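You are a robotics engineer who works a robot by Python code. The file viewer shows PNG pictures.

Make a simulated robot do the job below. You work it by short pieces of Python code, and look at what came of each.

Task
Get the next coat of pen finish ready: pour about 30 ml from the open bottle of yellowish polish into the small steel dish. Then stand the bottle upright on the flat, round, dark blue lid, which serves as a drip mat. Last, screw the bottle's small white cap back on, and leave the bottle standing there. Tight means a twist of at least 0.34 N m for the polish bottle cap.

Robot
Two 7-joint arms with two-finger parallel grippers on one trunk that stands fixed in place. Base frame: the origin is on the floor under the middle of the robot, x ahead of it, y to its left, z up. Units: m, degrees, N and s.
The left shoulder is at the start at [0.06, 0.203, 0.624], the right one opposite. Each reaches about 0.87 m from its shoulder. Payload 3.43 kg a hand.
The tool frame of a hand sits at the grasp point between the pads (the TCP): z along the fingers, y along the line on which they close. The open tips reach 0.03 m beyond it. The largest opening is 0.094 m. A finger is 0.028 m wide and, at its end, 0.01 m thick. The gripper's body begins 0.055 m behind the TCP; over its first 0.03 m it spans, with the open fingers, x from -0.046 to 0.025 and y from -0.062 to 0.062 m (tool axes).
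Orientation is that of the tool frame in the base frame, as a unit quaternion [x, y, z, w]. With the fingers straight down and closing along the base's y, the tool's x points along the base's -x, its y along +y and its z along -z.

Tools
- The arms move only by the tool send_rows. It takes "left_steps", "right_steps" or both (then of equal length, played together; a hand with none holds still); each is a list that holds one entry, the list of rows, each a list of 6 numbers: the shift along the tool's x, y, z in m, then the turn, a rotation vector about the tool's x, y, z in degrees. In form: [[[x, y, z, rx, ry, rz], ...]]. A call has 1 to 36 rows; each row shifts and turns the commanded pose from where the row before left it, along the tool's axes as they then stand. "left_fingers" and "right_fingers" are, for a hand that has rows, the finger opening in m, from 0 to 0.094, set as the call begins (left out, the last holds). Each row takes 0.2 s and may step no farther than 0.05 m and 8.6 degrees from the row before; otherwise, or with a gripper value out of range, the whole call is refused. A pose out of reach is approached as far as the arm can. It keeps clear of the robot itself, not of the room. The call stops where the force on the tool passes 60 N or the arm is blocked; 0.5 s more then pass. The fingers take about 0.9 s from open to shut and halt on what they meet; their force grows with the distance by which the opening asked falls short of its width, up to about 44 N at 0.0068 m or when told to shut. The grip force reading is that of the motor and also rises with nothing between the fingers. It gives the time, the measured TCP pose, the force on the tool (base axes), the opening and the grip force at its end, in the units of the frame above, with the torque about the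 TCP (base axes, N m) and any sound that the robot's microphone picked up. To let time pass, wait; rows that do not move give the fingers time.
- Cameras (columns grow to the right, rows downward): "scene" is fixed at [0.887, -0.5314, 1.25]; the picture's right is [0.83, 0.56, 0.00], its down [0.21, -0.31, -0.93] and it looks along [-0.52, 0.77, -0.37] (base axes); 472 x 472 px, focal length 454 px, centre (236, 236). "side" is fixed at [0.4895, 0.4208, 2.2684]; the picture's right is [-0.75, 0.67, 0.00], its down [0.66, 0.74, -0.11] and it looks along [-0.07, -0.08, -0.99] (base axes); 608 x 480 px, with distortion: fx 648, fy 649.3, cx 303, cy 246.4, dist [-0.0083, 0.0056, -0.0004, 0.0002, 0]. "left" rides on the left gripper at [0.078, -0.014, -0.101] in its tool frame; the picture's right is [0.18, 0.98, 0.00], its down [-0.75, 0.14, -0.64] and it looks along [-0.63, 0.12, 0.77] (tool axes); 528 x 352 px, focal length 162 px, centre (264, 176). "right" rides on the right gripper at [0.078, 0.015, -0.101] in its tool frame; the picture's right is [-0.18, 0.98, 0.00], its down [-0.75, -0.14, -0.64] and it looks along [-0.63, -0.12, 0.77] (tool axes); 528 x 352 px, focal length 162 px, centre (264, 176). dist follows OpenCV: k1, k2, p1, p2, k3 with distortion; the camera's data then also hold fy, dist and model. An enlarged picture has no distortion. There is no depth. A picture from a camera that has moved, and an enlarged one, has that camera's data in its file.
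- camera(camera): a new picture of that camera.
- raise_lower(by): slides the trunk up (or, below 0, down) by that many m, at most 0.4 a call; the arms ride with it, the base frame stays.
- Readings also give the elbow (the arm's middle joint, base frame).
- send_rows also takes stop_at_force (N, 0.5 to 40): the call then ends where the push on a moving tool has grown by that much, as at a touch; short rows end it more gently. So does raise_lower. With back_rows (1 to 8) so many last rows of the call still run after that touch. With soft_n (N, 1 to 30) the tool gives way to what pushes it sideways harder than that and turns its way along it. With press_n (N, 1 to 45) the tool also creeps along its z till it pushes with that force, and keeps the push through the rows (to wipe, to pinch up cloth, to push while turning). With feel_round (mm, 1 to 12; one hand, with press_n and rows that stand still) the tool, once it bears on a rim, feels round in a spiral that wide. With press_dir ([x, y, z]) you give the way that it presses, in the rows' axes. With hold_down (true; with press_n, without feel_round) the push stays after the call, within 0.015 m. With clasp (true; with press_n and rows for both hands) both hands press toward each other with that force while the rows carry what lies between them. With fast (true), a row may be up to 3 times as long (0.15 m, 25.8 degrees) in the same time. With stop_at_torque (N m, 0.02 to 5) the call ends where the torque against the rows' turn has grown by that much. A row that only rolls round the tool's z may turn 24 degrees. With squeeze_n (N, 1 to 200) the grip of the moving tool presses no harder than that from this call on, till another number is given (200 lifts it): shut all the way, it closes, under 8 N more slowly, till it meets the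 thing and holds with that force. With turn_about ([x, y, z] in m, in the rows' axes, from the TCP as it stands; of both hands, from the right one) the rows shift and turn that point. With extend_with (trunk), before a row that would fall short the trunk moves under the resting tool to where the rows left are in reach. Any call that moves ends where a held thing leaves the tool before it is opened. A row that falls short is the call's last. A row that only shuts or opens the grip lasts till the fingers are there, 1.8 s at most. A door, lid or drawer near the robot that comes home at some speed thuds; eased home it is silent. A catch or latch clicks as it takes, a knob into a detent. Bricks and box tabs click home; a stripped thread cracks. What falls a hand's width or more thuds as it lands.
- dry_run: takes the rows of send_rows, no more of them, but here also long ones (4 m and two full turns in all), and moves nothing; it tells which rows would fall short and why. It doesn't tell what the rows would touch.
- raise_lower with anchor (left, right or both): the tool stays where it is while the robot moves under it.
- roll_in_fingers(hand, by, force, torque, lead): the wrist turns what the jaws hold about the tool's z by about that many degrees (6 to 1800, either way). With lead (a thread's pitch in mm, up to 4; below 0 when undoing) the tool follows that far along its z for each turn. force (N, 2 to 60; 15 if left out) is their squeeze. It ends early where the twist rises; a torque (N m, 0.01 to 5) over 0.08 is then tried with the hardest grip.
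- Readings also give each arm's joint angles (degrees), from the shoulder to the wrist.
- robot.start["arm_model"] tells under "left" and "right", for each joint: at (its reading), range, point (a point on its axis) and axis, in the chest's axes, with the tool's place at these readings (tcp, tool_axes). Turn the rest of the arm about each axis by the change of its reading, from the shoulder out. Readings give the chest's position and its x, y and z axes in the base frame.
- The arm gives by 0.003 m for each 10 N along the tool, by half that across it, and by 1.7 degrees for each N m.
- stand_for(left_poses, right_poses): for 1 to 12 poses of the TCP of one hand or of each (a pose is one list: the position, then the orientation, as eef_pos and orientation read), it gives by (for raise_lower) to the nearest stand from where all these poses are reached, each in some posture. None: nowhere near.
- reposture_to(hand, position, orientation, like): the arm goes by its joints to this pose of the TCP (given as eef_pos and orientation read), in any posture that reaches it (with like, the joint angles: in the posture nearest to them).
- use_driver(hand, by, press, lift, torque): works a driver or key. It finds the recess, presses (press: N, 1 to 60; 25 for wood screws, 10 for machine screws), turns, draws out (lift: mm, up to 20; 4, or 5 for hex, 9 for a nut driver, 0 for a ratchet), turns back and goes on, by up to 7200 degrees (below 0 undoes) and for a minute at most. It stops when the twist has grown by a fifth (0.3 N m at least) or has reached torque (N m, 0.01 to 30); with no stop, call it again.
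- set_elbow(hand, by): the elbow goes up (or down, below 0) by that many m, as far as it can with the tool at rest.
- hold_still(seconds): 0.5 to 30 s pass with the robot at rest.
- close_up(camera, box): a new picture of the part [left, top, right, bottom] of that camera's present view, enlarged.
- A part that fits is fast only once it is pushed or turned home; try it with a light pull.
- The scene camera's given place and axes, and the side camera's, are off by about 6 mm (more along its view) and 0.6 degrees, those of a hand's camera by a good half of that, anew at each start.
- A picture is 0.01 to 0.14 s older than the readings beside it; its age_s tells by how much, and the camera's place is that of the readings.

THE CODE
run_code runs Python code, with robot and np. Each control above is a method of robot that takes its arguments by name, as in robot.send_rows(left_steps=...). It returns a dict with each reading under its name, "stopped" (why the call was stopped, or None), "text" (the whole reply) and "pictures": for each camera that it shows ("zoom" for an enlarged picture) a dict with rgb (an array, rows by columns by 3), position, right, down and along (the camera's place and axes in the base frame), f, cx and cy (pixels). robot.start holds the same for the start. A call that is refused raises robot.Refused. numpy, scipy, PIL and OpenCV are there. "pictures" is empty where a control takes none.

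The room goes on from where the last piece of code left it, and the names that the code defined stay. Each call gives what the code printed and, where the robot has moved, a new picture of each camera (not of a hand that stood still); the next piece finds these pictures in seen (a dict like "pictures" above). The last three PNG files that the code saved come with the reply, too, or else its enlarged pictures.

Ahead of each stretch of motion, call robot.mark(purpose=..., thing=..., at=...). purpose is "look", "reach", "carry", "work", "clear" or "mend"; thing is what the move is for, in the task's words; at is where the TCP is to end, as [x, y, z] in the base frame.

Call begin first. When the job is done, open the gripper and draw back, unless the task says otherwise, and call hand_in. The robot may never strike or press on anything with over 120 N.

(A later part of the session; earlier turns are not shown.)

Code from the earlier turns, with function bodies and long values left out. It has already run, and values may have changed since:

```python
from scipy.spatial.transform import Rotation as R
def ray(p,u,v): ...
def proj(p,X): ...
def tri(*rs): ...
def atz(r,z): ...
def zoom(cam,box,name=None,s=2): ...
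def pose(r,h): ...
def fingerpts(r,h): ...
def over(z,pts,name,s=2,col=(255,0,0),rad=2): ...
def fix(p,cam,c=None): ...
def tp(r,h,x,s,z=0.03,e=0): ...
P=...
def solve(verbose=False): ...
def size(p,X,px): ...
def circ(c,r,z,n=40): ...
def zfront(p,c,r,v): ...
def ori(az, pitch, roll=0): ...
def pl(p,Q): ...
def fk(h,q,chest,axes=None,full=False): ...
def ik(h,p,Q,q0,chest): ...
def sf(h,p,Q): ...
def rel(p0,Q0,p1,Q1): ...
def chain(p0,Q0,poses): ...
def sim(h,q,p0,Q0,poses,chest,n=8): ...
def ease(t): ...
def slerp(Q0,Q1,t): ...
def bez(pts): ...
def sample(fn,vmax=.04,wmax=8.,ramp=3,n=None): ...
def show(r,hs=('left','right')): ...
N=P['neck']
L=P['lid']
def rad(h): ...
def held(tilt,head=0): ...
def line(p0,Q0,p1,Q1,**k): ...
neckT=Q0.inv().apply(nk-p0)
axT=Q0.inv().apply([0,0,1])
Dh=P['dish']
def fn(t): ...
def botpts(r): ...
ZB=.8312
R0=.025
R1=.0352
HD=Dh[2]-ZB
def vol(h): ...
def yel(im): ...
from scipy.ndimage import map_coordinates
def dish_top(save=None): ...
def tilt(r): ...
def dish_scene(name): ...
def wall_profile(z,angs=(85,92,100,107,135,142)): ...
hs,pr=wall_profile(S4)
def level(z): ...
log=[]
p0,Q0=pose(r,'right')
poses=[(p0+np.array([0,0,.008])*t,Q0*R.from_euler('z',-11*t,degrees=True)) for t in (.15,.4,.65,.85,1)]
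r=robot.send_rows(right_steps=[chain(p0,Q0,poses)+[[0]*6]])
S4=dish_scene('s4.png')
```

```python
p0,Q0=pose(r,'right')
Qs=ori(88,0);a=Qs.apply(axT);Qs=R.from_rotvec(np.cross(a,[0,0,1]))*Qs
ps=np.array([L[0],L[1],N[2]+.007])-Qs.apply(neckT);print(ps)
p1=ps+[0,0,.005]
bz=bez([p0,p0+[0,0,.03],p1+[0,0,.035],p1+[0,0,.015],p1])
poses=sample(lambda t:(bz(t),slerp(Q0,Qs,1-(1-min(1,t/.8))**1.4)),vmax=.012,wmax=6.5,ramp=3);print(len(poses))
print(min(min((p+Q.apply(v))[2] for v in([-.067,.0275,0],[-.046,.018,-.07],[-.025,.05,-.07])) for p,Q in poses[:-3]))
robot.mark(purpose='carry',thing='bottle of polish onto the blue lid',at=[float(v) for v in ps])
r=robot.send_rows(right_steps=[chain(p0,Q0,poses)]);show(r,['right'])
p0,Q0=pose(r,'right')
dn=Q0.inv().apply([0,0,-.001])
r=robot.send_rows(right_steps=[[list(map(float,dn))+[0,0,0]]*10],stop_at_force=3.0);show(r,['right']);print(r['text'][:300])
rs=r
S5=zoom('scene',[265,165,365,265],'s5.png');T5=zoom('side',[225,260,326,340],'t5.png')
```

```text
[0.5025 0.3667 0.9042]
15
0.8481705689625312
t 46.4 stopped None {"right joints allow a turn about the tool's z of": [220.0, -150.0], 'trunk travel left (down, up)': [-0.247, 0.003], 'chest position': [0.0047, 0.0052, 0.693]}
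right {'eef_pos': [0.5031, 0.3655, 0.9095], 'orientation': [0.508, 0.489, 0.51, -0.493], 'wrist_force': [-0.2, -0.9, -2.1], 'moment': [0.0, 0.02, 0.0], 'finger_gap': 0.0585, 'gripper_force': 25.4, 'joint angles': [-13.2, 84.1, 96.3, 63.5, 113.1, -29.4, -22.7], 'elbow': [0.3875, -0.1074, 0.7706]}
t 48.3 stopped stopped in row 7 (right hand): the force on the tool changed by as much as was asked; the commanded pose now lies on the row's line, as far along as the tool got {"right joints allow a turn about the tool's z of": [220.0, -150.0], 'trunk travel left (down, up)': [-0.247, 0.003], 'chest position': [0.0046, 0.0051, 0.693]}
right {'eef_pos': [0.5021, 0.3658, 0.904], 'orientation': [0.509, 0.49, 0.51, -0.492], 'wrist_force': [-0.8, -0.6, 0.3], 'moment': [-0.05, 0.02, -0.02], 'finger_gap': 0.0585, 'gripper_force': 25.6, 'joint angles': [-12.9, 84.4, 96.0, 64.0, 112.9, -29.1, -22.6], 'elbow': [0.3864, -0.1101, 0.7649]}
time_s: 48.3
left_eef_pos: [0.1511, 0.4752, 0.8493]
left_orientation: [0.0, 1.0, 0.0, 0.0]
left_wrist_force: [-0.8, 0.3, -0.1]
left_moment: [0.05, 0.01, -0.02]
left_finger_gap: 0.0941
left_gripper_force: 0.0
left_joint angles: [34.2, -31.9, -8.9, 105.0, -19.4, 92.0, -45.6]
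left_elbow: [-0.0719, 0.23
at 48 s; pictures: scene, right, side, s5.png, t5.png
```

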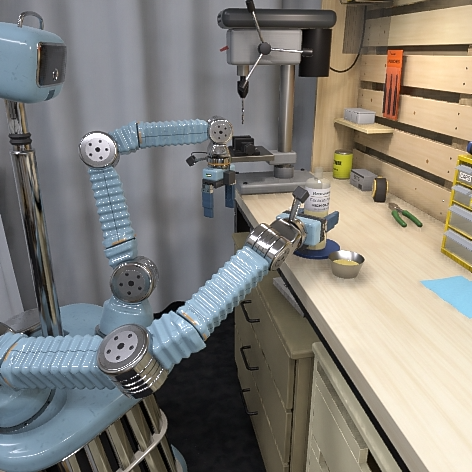

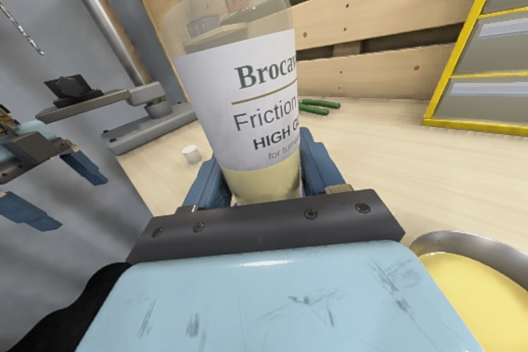

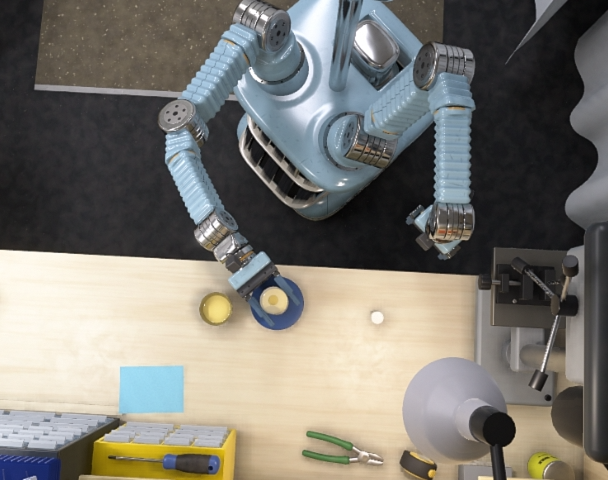

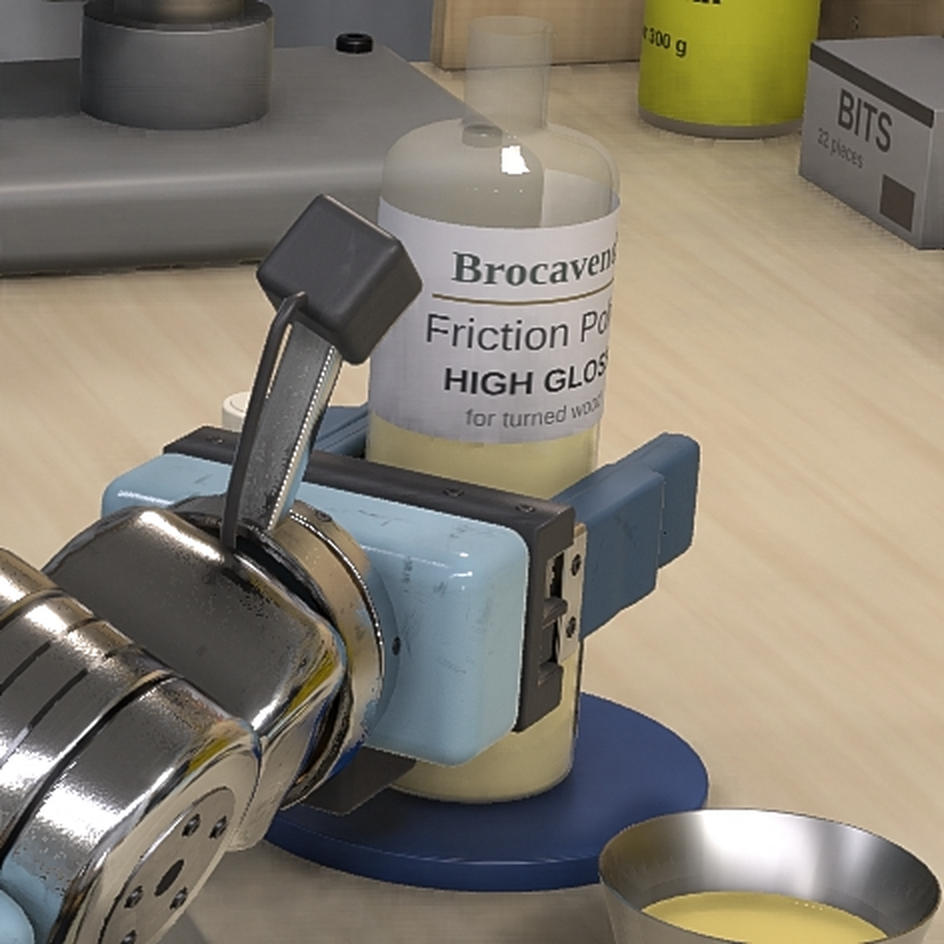

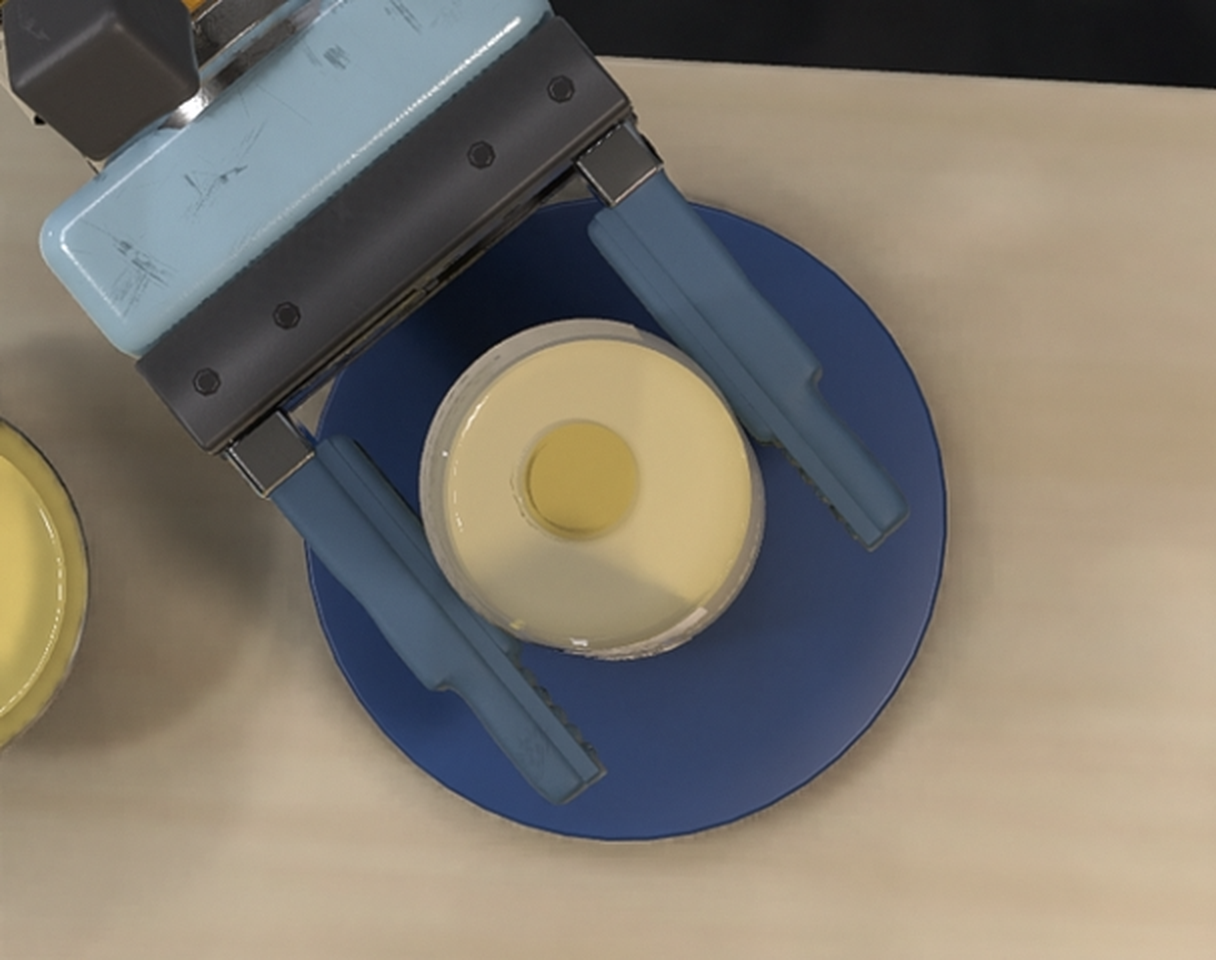

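```python
PIT=38;Cp=P['cap'].copy()
def hd(az): return np.array([np.cos(np.radians(az)),np.sin(np.radians(az)),0])
def cap_pose(top,az): return np.array(top)-hd(az)*.0145+[0,0,.008],ori(az,PIT,180)
pc,Qc=cap_pose(Cp,48);zc=Qc.apply([0,0,1]);prec=pc-zc*.045
print(pc,(pc+Qc.apply([.014,0,.03])))
p0,Q0=pose(rs,'left')
bz=bez([p0,p0+[.01,-.01,.075],prec-zc*.07,prec])
poses=sample(lambda t:(bz(t),slerp(Q0,Qc,ease(min(1,t/.92)))),vmax=.025,wmax=7,ramp=3);print(len(poses))
for p,Q in poses[::2]:
    pts=p+Q.apply([[.014,.06,.03],[-.014,.06,.03],[.014,-.06,.03],[-.014,-.06,.03],[.105,-.016,-.1]]);print(p,pts[:,2].min().round(3),(pts[:,:2]@[.69,.72]).max().round(3))
pr_,Qr_=pose(rs,'right');NK=pr_+Qr_.apply(neckT);print('neck',NK,atz(ray(fix(T5,'side'),579/2,480/2),NK[2]),tri(ray(fix(T5,'side'),579/2,480/2),ray(fix(S5,'scene'),512/2,25/2)))
rest=[(pc,Qc),cap_pose(Cp+[0.03,-.03,.2],55),cap_pose(NK+[0,0,.04],70)]+[cap_pose(NK+[0,0,.006],a) for a in (70,55,40,25,10,-5,-20,-35,-50)]
print(robot.dry_run(left_steps=[chain(p0,Q0,poses+rest)])['text'])
```

```text
[0.3513 0.5192 0.8642] [0.3614 0.5303 0.8347]
15
[0.1523 0.4743 0.8559] 0.826 0.499
[0.1674 0.4697 0.8842] 0.851 0.506
[0.1925 0.4663 0.903 ] 0.866 0.52
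[0.218  0.4649 0.9125] 0.874 0.533
[0.2453 0.4655 0.9168] 0.879 0.547
[0.2769 0.4694 0.9157] 0.882 0.565
[0.3143 0.4823 0.903 ] 0.873 0.598
[0.3276 0.4928 0.8919] 0.862 0.615
neck [0.5022 0.3596 1.0195] [0.502  0.359  1.0195] (array([0.5025, 0.3592, 1.0203]), [np.float64(0.0004779119920644115), np.float64(0.00047791199206456827)])
every row is in reach
at 48 s; pictures: scene, side
```

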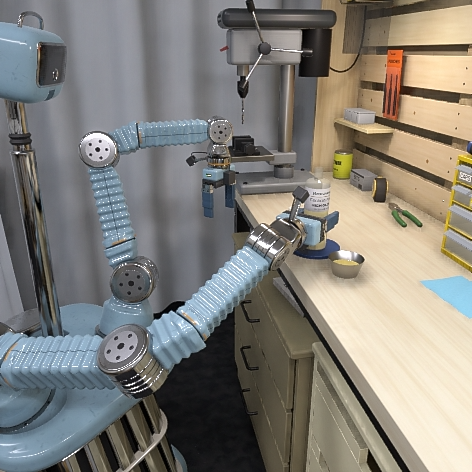

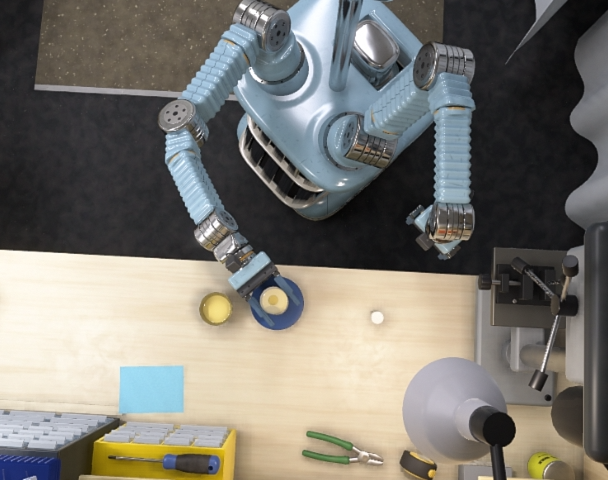

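```python
robot.mark(purpose='reach',thing='small white cap',at=[float(v) for v in pc])
rows=chain(p0,Q0,poses)
r=robot.send_rows(left_steps=[rows],left_fingers=0.05,right_steps=[[[0]*6]*len(rows)],right_fingers=0.068);show(r)
rc=r
H3=zoom('left',[174,100,354,220]);over(fix(H3,'left'),np.concatenate([fingerpts(r,'left'),circ(Cp,.0135,Cp[2],16),circ(Cp,.0135,.830,16)]),'h3.png')
S6=zoom('scene',[240,155,319,234]);over(fix(S6,'scene'),fingerpts(r,'left'),'s6.png')
T6=zoom('side',[325,265,426,345]);over(fix(T6,'side'),fingerpts(r,'left'),'t6.png')
```

```text
t 52.3 stopped None {"left joints allow a turn about the tool's z of": [230.0, -230.0], "right joints allow a turn about the tool's z of": [220.0, -150.0], 'trunk travel left (down, up)': [-0.247, 0.003], 'chest position': [0.0047, 0.0048, 0.693]}
left {'eef_pos': [0.3274, 0.4917, 0.8923], 'orientation': [-0.366, 0.822, 0.177, 0.399], 'wrist_force': [-0.6, -0.6, 0.5], 'moment': [-0.01, 0.01, 0.03], 'finger_gap': 0.0506, 'gripper_force': 0.1, 'joint angles': [57.3, -37.4, 18.8, 119.0, -14.3, 31.9, 13.5], 'elbow': [-0.0284, 0.1535, 1.0224]}
right {'eef_pos': [0.5031, 0.364, 0.9051], 'orientation': [0.509, 0.49, 0.509, -0.492], 'wrist_force': [-0.8, -0.2, 0.0], 'moment': [0.0, -0.01, 0.02], 'finger_gap': 0.0683, 'gripper_force': 0.1, 'joint angles': [-13.0, 84.4, 96.1, 63.8, 113.0, -29.3, -22.7], 'elbow': [0.3845, -0.1112, 0.765]}
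at 52 s; pictures: scene, right, left, side, h3.png, s6.png, t6.png
```

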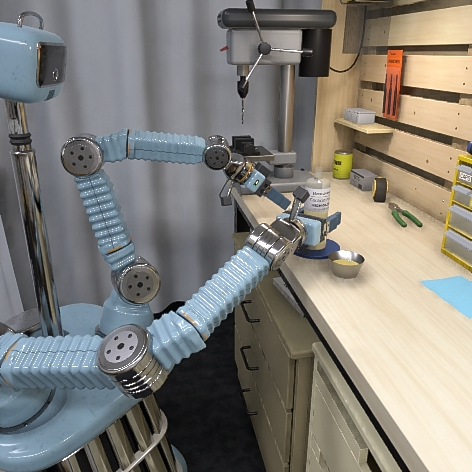

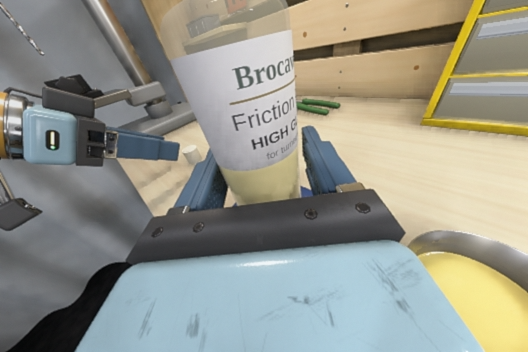

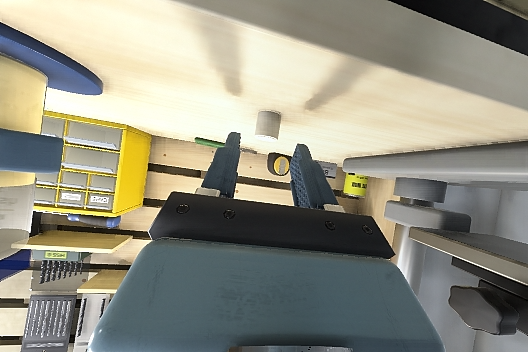

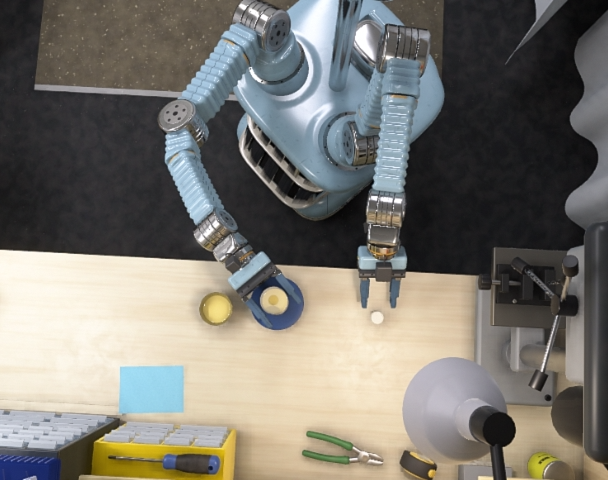

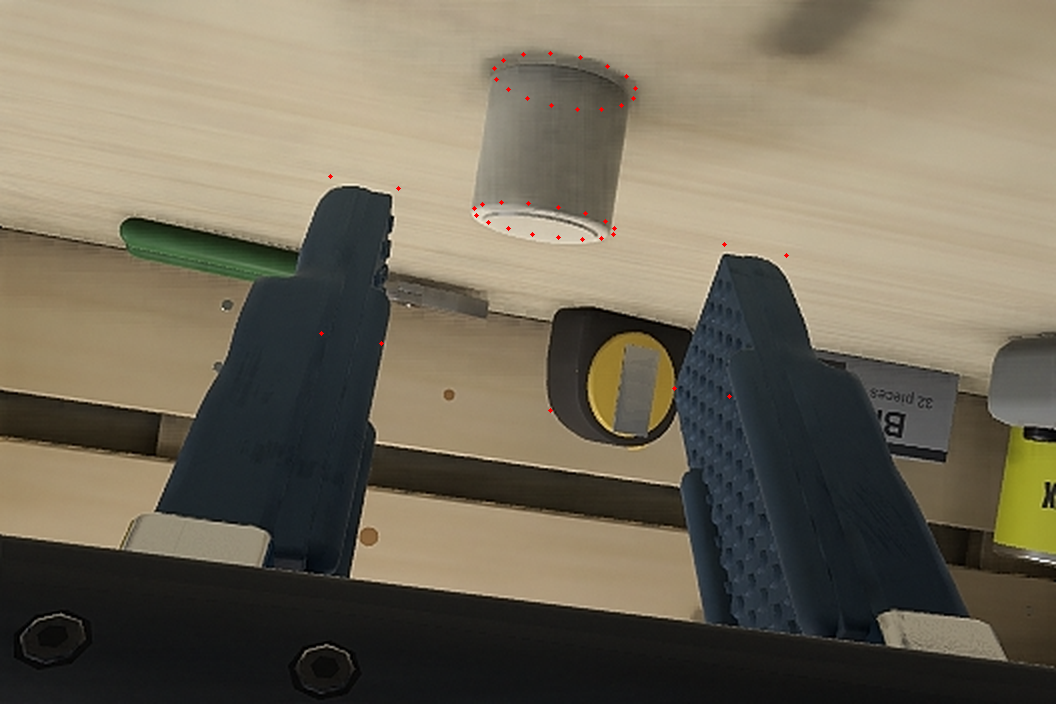

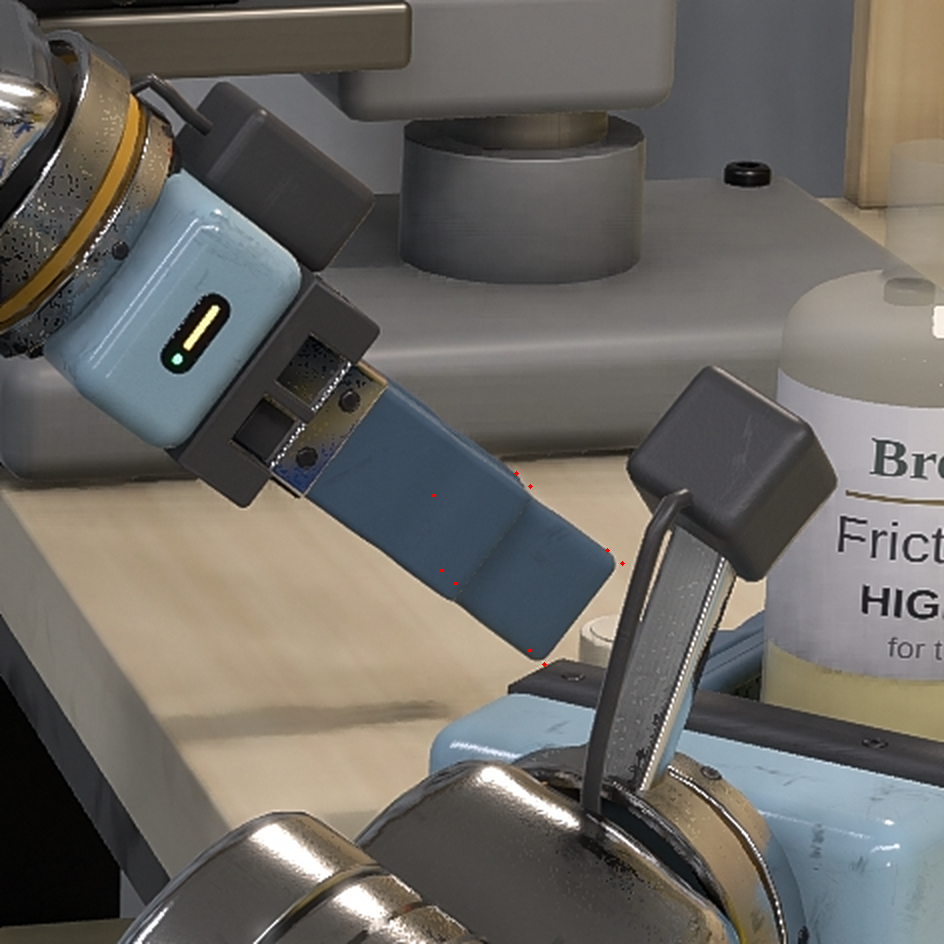

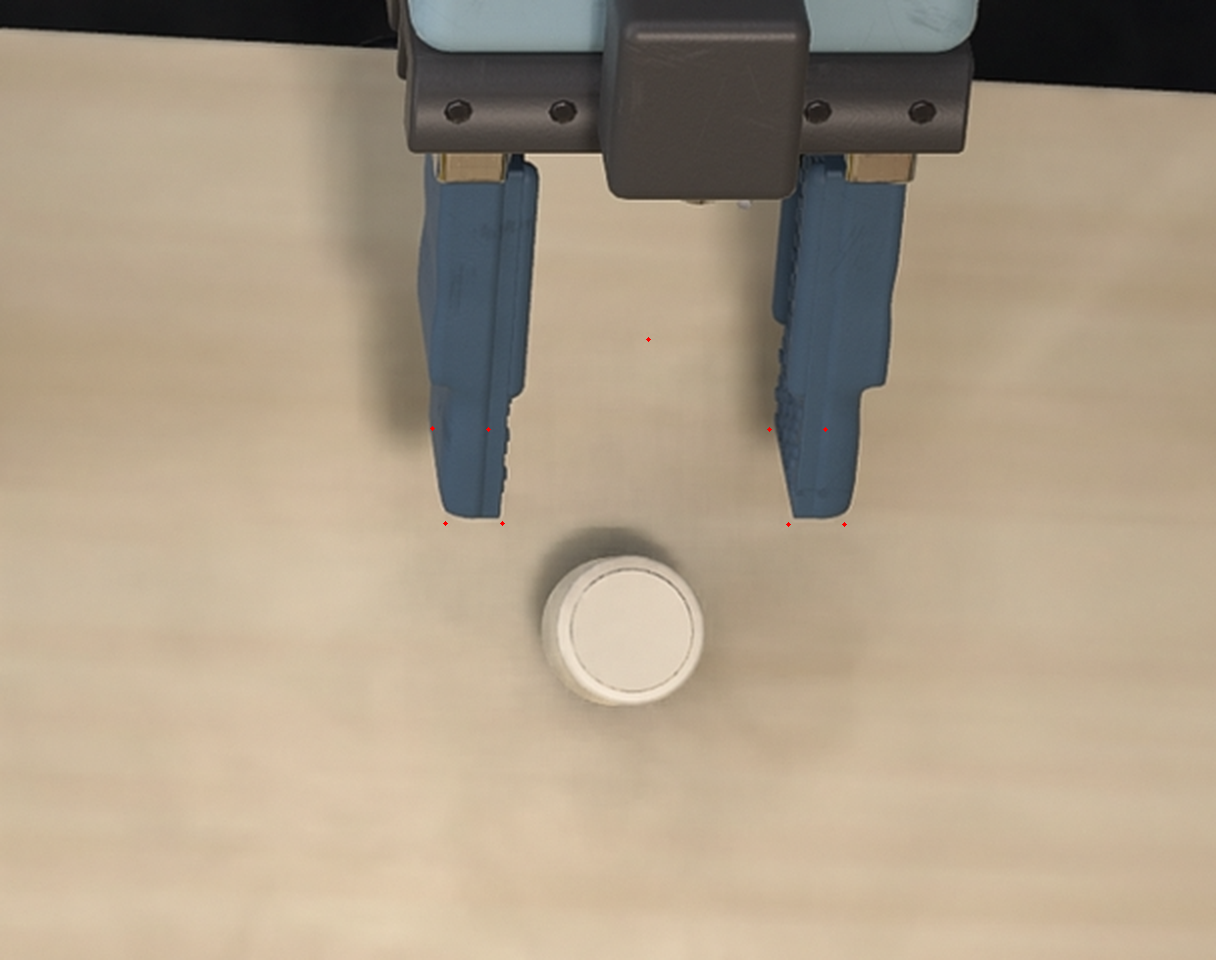

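```python
H4=zoom('left',[0,110,150,210]);q=fix(H4,'left')
vv=q['position']-NK;vv[2]=0;vv/=np.linalg.norm(vv)
over(q,np.concatenate([circ(NK,.0265,z,60) for z in (.9415+.007,.9415+.007-.0136)]),'h4.png',rad=1)
p0,Q0=pose(rc,'left')
r=robot.send_rows(left_steps=[chain(p0,Q0,line(p0,Q0,pc+[0,0,.0005],Qc,vmax=.014,ramp=2))]);show(r,['left'])
r=robot.send_rows(left_steps=[[[0]*6]],left_fingers=0.0);show(r,['left'])
rcg=r
H5=zoom('left',[194,110,334,204],'h5.png')
T7=zoom('side',[325,265,426,345]);over(fix(T7,'side'),fingerpts(r,'left'),'t7.png')
```

```text
t 53.7 stopped None {"left joints allow a turn about the tool's z of": [230.0, -230.0], 'trunk travel left (down, up)': [-0.247, 0.003], 'chest position': [0.0048, 0.005, 0.693]}
left {'eef_pos': [0.3514, 0.5208, 0.8651], 'orientation': [-0.365, 0.821, 0.181, 0.401], 'wrist_force': [0.6, 0.4, 0.3], 'moment': [-0.01, 0.02, -0.02], 'finger_gap': 0.0506, 'gripper_force': 0.2, 'joint angles': [61.6, -31.5, 21.1, 119.1, -16.7, 24.9, 15.3], 'elbow': [-0.0005, 0.1778, 1.0333]}
t 54.6 stopped None {"left joints allow a turn about the tool's z of": [230.0, -230.0], 'trunk travel left (down, up)': [-0.247, 0.003], 'chest position': [0.0048, 0.0049, 0.693]}
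left {'eef_pos': [0.3512, 0.5211, 0.8652], 'orientation': [-0.365, 0.821, 0.18, 0.401], 'wrist_force': [-0.4, 0.0, 0.5], 'mean force': [0.37, 0.02, 0.44], 'moment': [0.0, -0.01, -0.03], 'finger_gap': 0.0257, 'gripper_force': 43.6, 'joint angles': [61.5, -31.4, 21.0, 119.0, -16.6, 25.1, 15.2], 'elbow': [-0.0001, 0.1798, 1.0343]}
at 55 s; pictures: scene, right, left, side, h4.png, h5.png, t7.png
```

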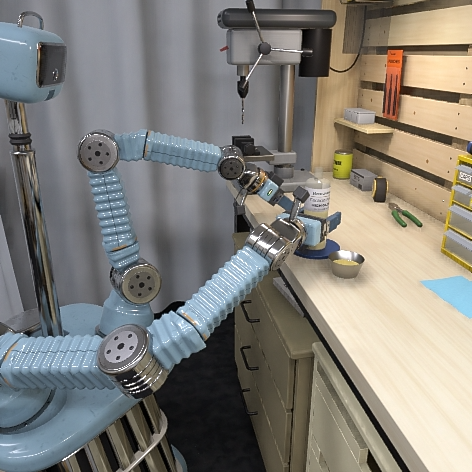

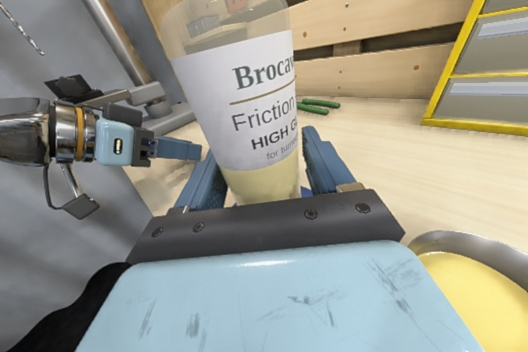

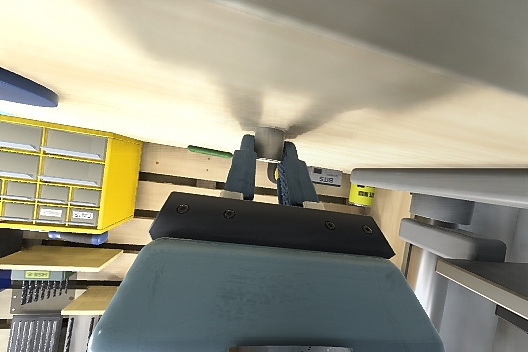

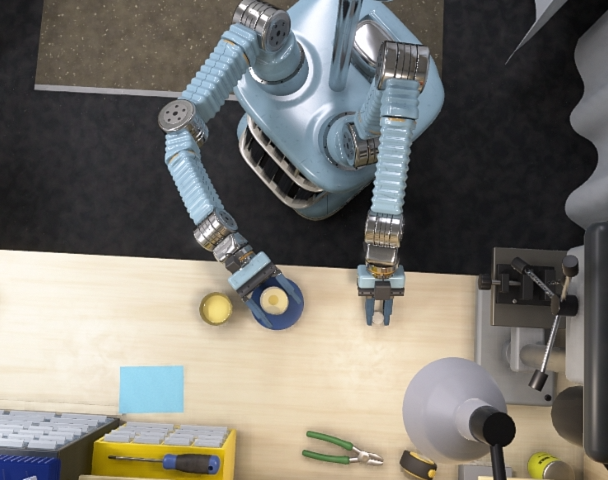

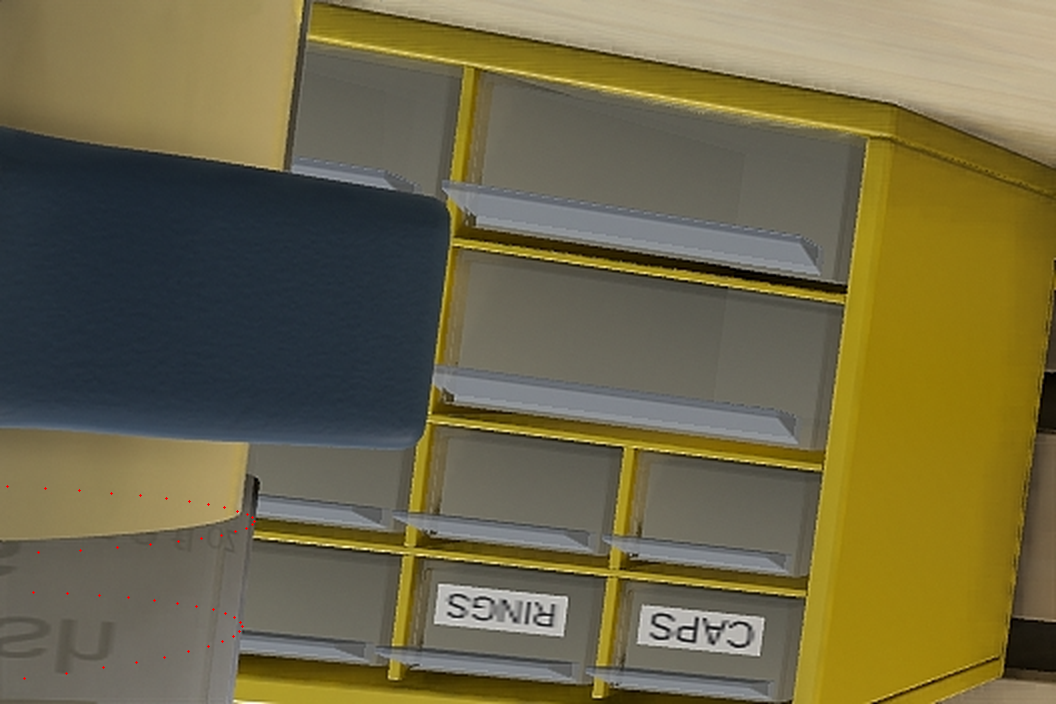

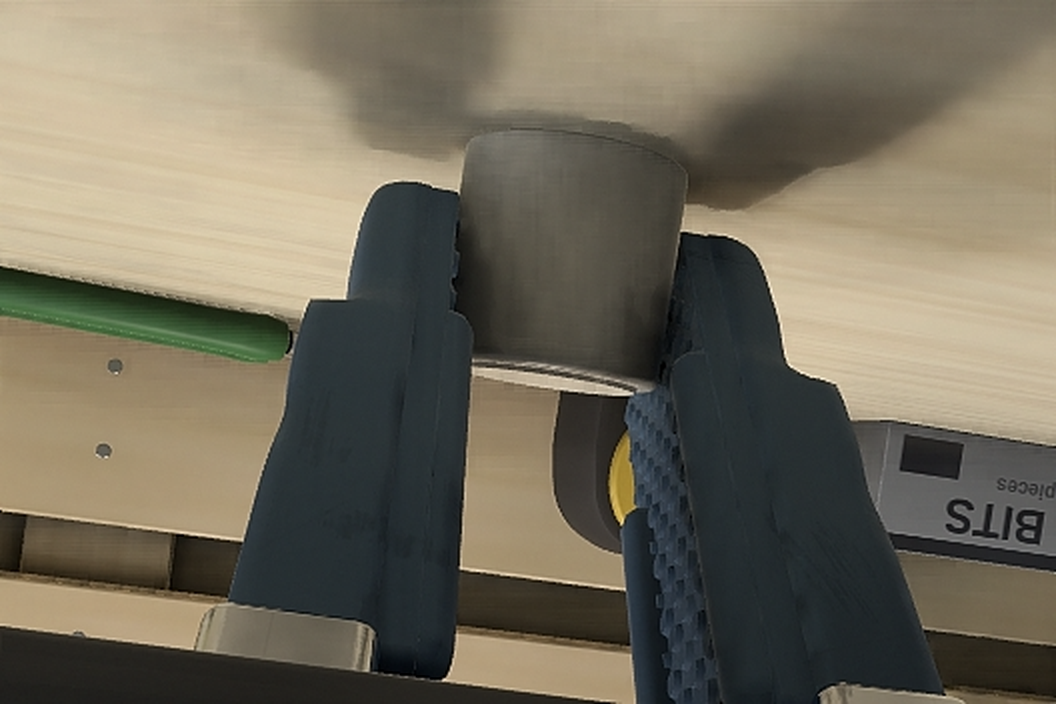

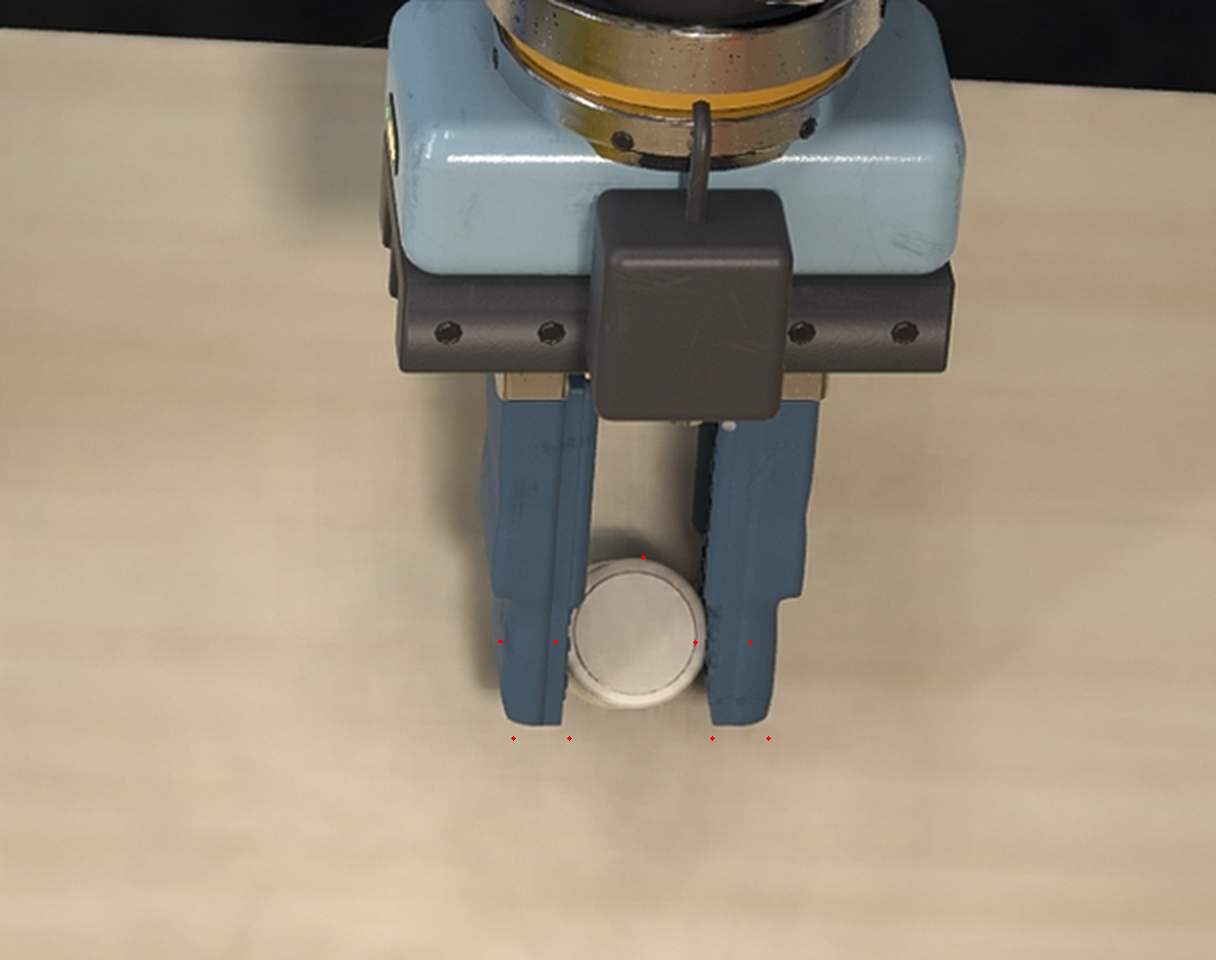

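```python
p0,Q0=pose(rcg,'left')
capAx=Q0.inv().apply([0,0,1]);capT=Q0.inv().apply(hd(48)*.015+[0,0,-.0085]);print(capAx,capT)
def Qaz(az): return R.from_euler('z',az-48,degrees=True)*pose(rcg,'left')[1]
def cap_pose(top,az): Q=Qaz(az);return np.array(top)-Q.apply(capT),Q
p1,Q1=cap_pose(NK+[0,0,.026+.007],70)
bz=bez([p0,p0+[0,0,.15],[.41,.45,1.10],p1+[0,0,.03],p1])
poses=sample(lambda t:(bz(t),slerp(Q0,Q1,ease(t))),vmax=.032,wmax=7,ramp=3);print(len(poses))
for p,Q in poses: 
    c=p+Q.apply(capT);print(round(np.hypot(*(c-NK)[:2]),3),round(c[2]-.026-NK[2],3),end=' | ')
robot.mark(purpose='carry',thing='small white cap onto the bottle',at=[float(v) for v in cap_pose(NK+[0,0,.008],70)[0]])
rows=chain(p0,Q0,poses)+[[0]*6]
r=robot.send_rows(left_steps=[rows],right_steps=[[[0]*6]*len(rows)],right_fingers=0.0,squeeze_n=200);show(r)
ra=r
H6=zoom('left',[194,80,334,174],'h6.png')
S7=zoom('scene',[280,125,359,204],'s7.png')
T8=zoom('side',[225,260,326,340],'t8.png')
```

```text
[-0.7895  0.0028 -0.6138] [-0.0025 -0.      0.0171]
15
0.223 -0.18 | 0.222 -0.164 | 0.219 -0.139 | 0.212 -0.11 | 0.202 -0.082 | 0.188 -0.057 | 0.17 -0.034 | 0.149 -0.014 | 0.125 0.002 | 0.099 0.015 | 0.071 0.022 | 0.042 0.025 | 0.018 0.022 | 0.003 0.014 | 0.0 0.007 | t 58.0 stopped None {"left joints allow a turn about the tool's z of": [230.0, -150.0], "right joints allow a turn about the tool's z of": [220.0, -150.0], 'trunk travel left (down, up)': [-0.247, 0.003], 'chest position': [0.0055, 0.0051, 0.6923]}
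left {'eef_pos': [0.4964, 0.3435, 1.06], 'orientation': [-0.513, 0.738, 0.251, 0.359], 'wrist_force': [0.5, 0.6, -0.8], 'moment': [0.0, 0.01, 0.02], 'finger_gap': 0.0257, 'gripper_force': 44.4, 'joint angles': [113.4, -39.0, 81.0, 53.4, -15.2, 83.5, 45.0], 'elbow': [0.1758, 0.1281, 1.0095]}
right {'eef_pos': [0.5029, 0.3637, 0.9049], 'orientation': [0.509, 0.491, 0.509, -0.491], 'wrist_force': [-0.9, 0.4, 2.0], 'moment': [-0.08, 0.08, -0.02], 'finger_gap': 0.058, 'gripper_force': 43.6, 'joint angles': [-12.9, 84.4, 96.0, 63.9, 112.9, -29.3, -22.7], 'elbow': [0.3862, -0.1105, 0.765]}
at 58 s; pictures: scene, right, left, side, h6.png, s7.png, t8.png
```

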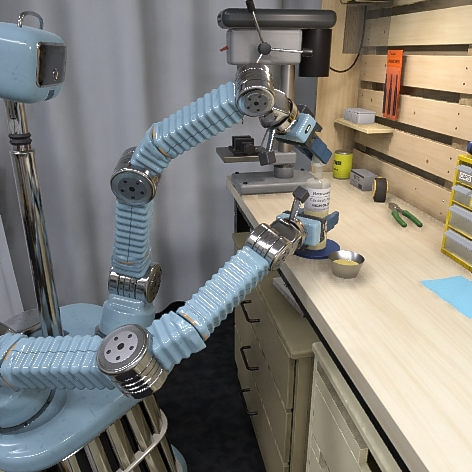

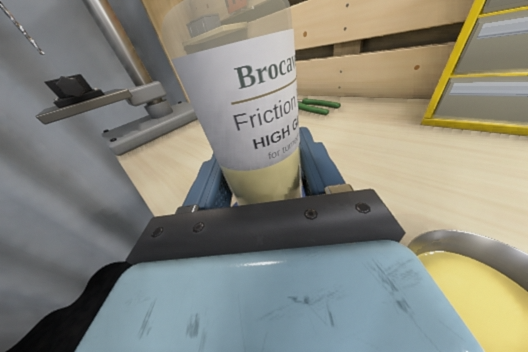

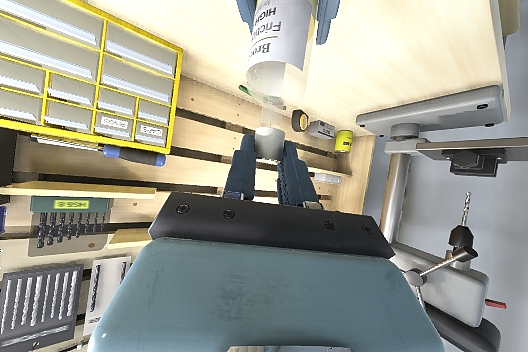

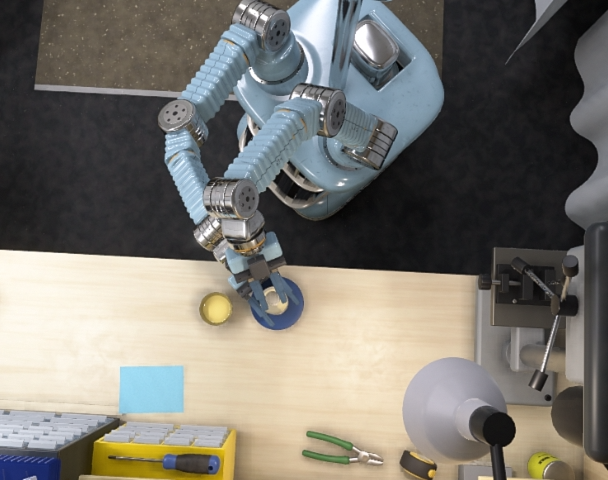

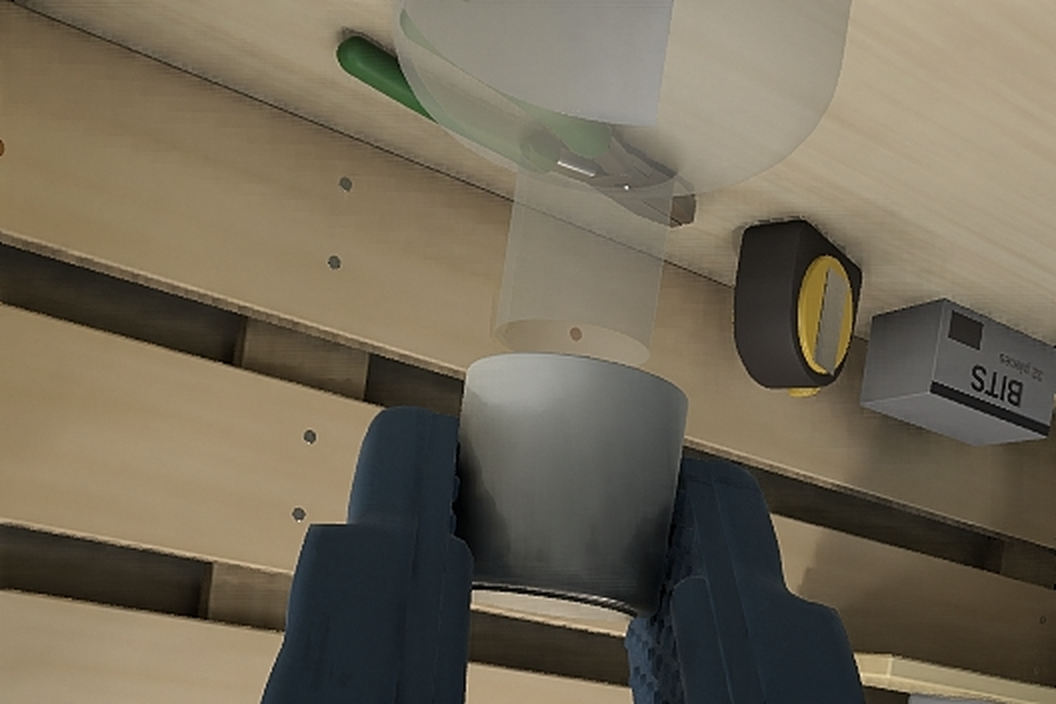

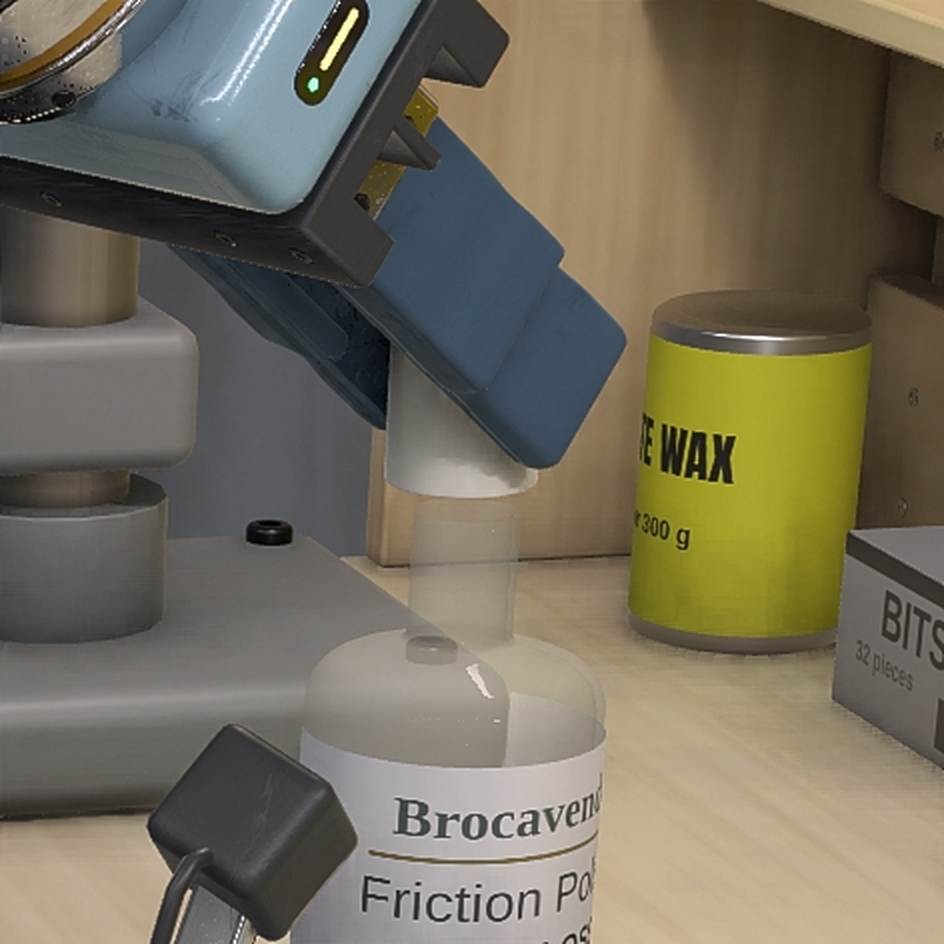

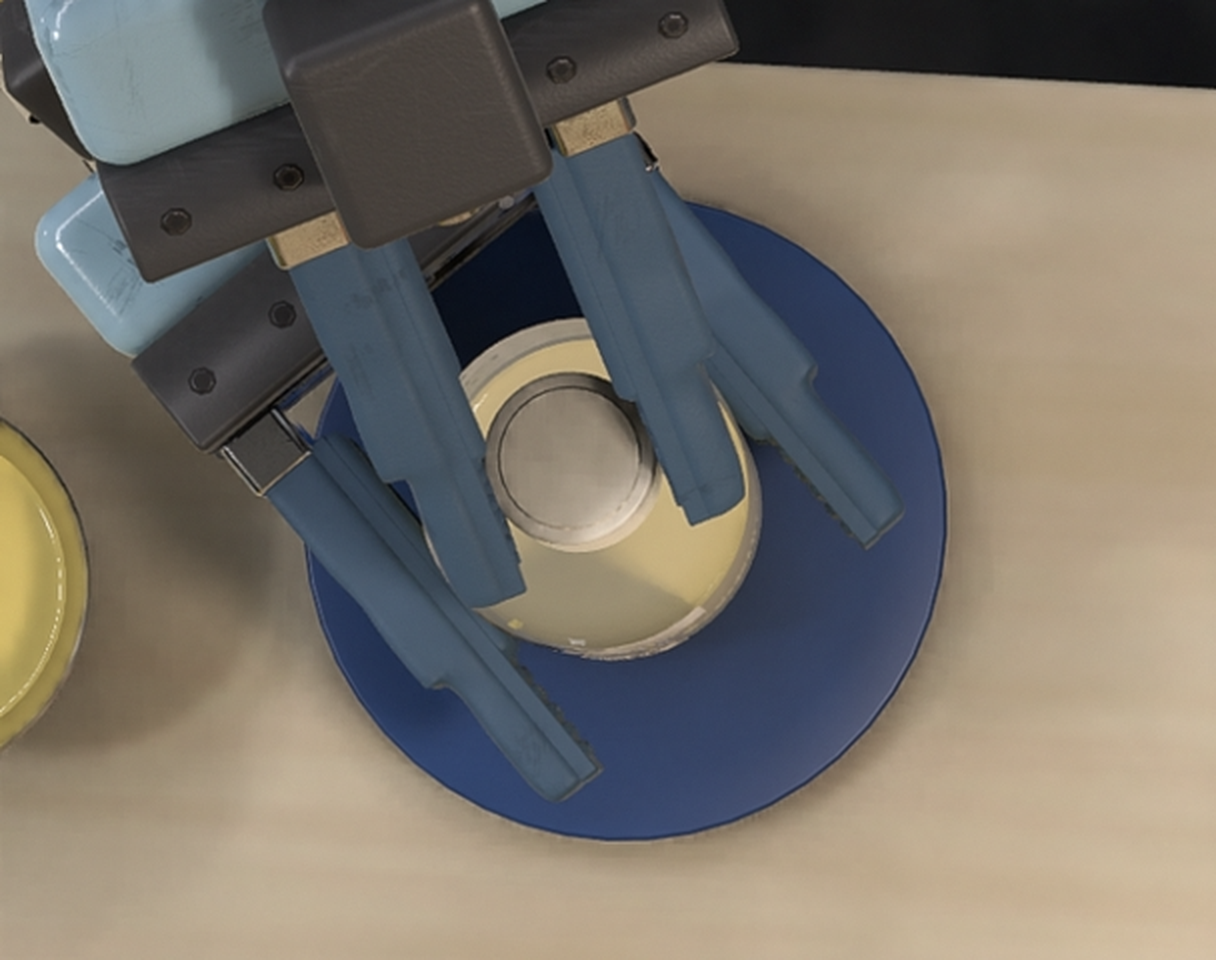

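```python
T8f=fix(T8,'side')
cc=atz(ray(T8f,570/2,457/2),1.0518);nn=atz(ray(T8f,576/2,479/2),1.0198)
p0,Q0=pose(ra,'left');print(cc,nn,nn-cc,p0+Q0.apply(capT),Q0.apply(capAx),pose(ra,'right')[1].apply(axT))
d=nn-cc;d[2]=0;print('scene lateral',d@hd(23),'hand lateral',d@hd(167))
steps=[d*.6+[0,0,-.001],d*.4+[0,0,-.0015]]+[np.array([0,0,-.002])]*14
r=robot.send_rows(left_steps=[[list(map(float,Q0.inv().apply(s)))+[0,0,0] for s in steps]],stop_at_force=4.0);show(r)
rb=r
H7=zoom('left',[194,80,334,174],'h6.png')
S8=zoom('scene',[280,125,359,204],'s7.png')
T9=zoom('side',[225,260,326,340],'t8.png')
```

```text
[0.5004 0.357  1.0518] [0.5023 0.3586 1.0198] [ 0.0019  0.0016 -0.032 ] [0.5016 0.3575 1.0515] [0.0004 0.003  1.    ] [0.0009 0.0011 1.    ]
scene lateral 0.002382323315758524 hand lateral -0.0015112050294060141
t 59.8 stopped stopped in row 6 (left hand): the force on the tool changed by as much as was asked; the commanded pose now lies on the row's line, as far along as the tool got {"left joints allow a turn about the tool's z of": [230.0, -150.0], 'trunk travel left (down, up)': [-0.247, 0.003], 'chest position': [0.0055, 0.005, 0.6923]}
left {'eef_pos': [0.4996, 0.3457, 1.0556], 'orientation': [-0.517, 0.736, 0.252, 0.358], 'wrist_force': [0.7, -0.3, 2.1], 'moment': [0.03, -0.01, 0.02], 'finger_gap': 0.0257, 'gripper_force': 43.6, 'joint angles': [113.7, -39.3, 80.9, 54.2, -15.0, 82.8, 45.6], 'elbow': [0.1776, 0.1227, 1.009]}
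right {'eef_pos': [0.5028, 0.3637, 0.9049], 'orientation': [0.508, 0.491, 0.508, -0.492], 'wrist_force': [-0.2, -0.6, 3.9], 'moment': [-0.07, 0.05, -0.01], 'finger_gap': 0.058, 'gripper_force': 44.2, 'joint angles': [-13.0, 84.4, 96.1, 63.9, 113.0, -29.4, -22.8], 'elbow': [0.384, -0.1084, 0.7649]}
at 60 s; pictures: scene, right, left, side, h6.png, s7.png, t8.png
```

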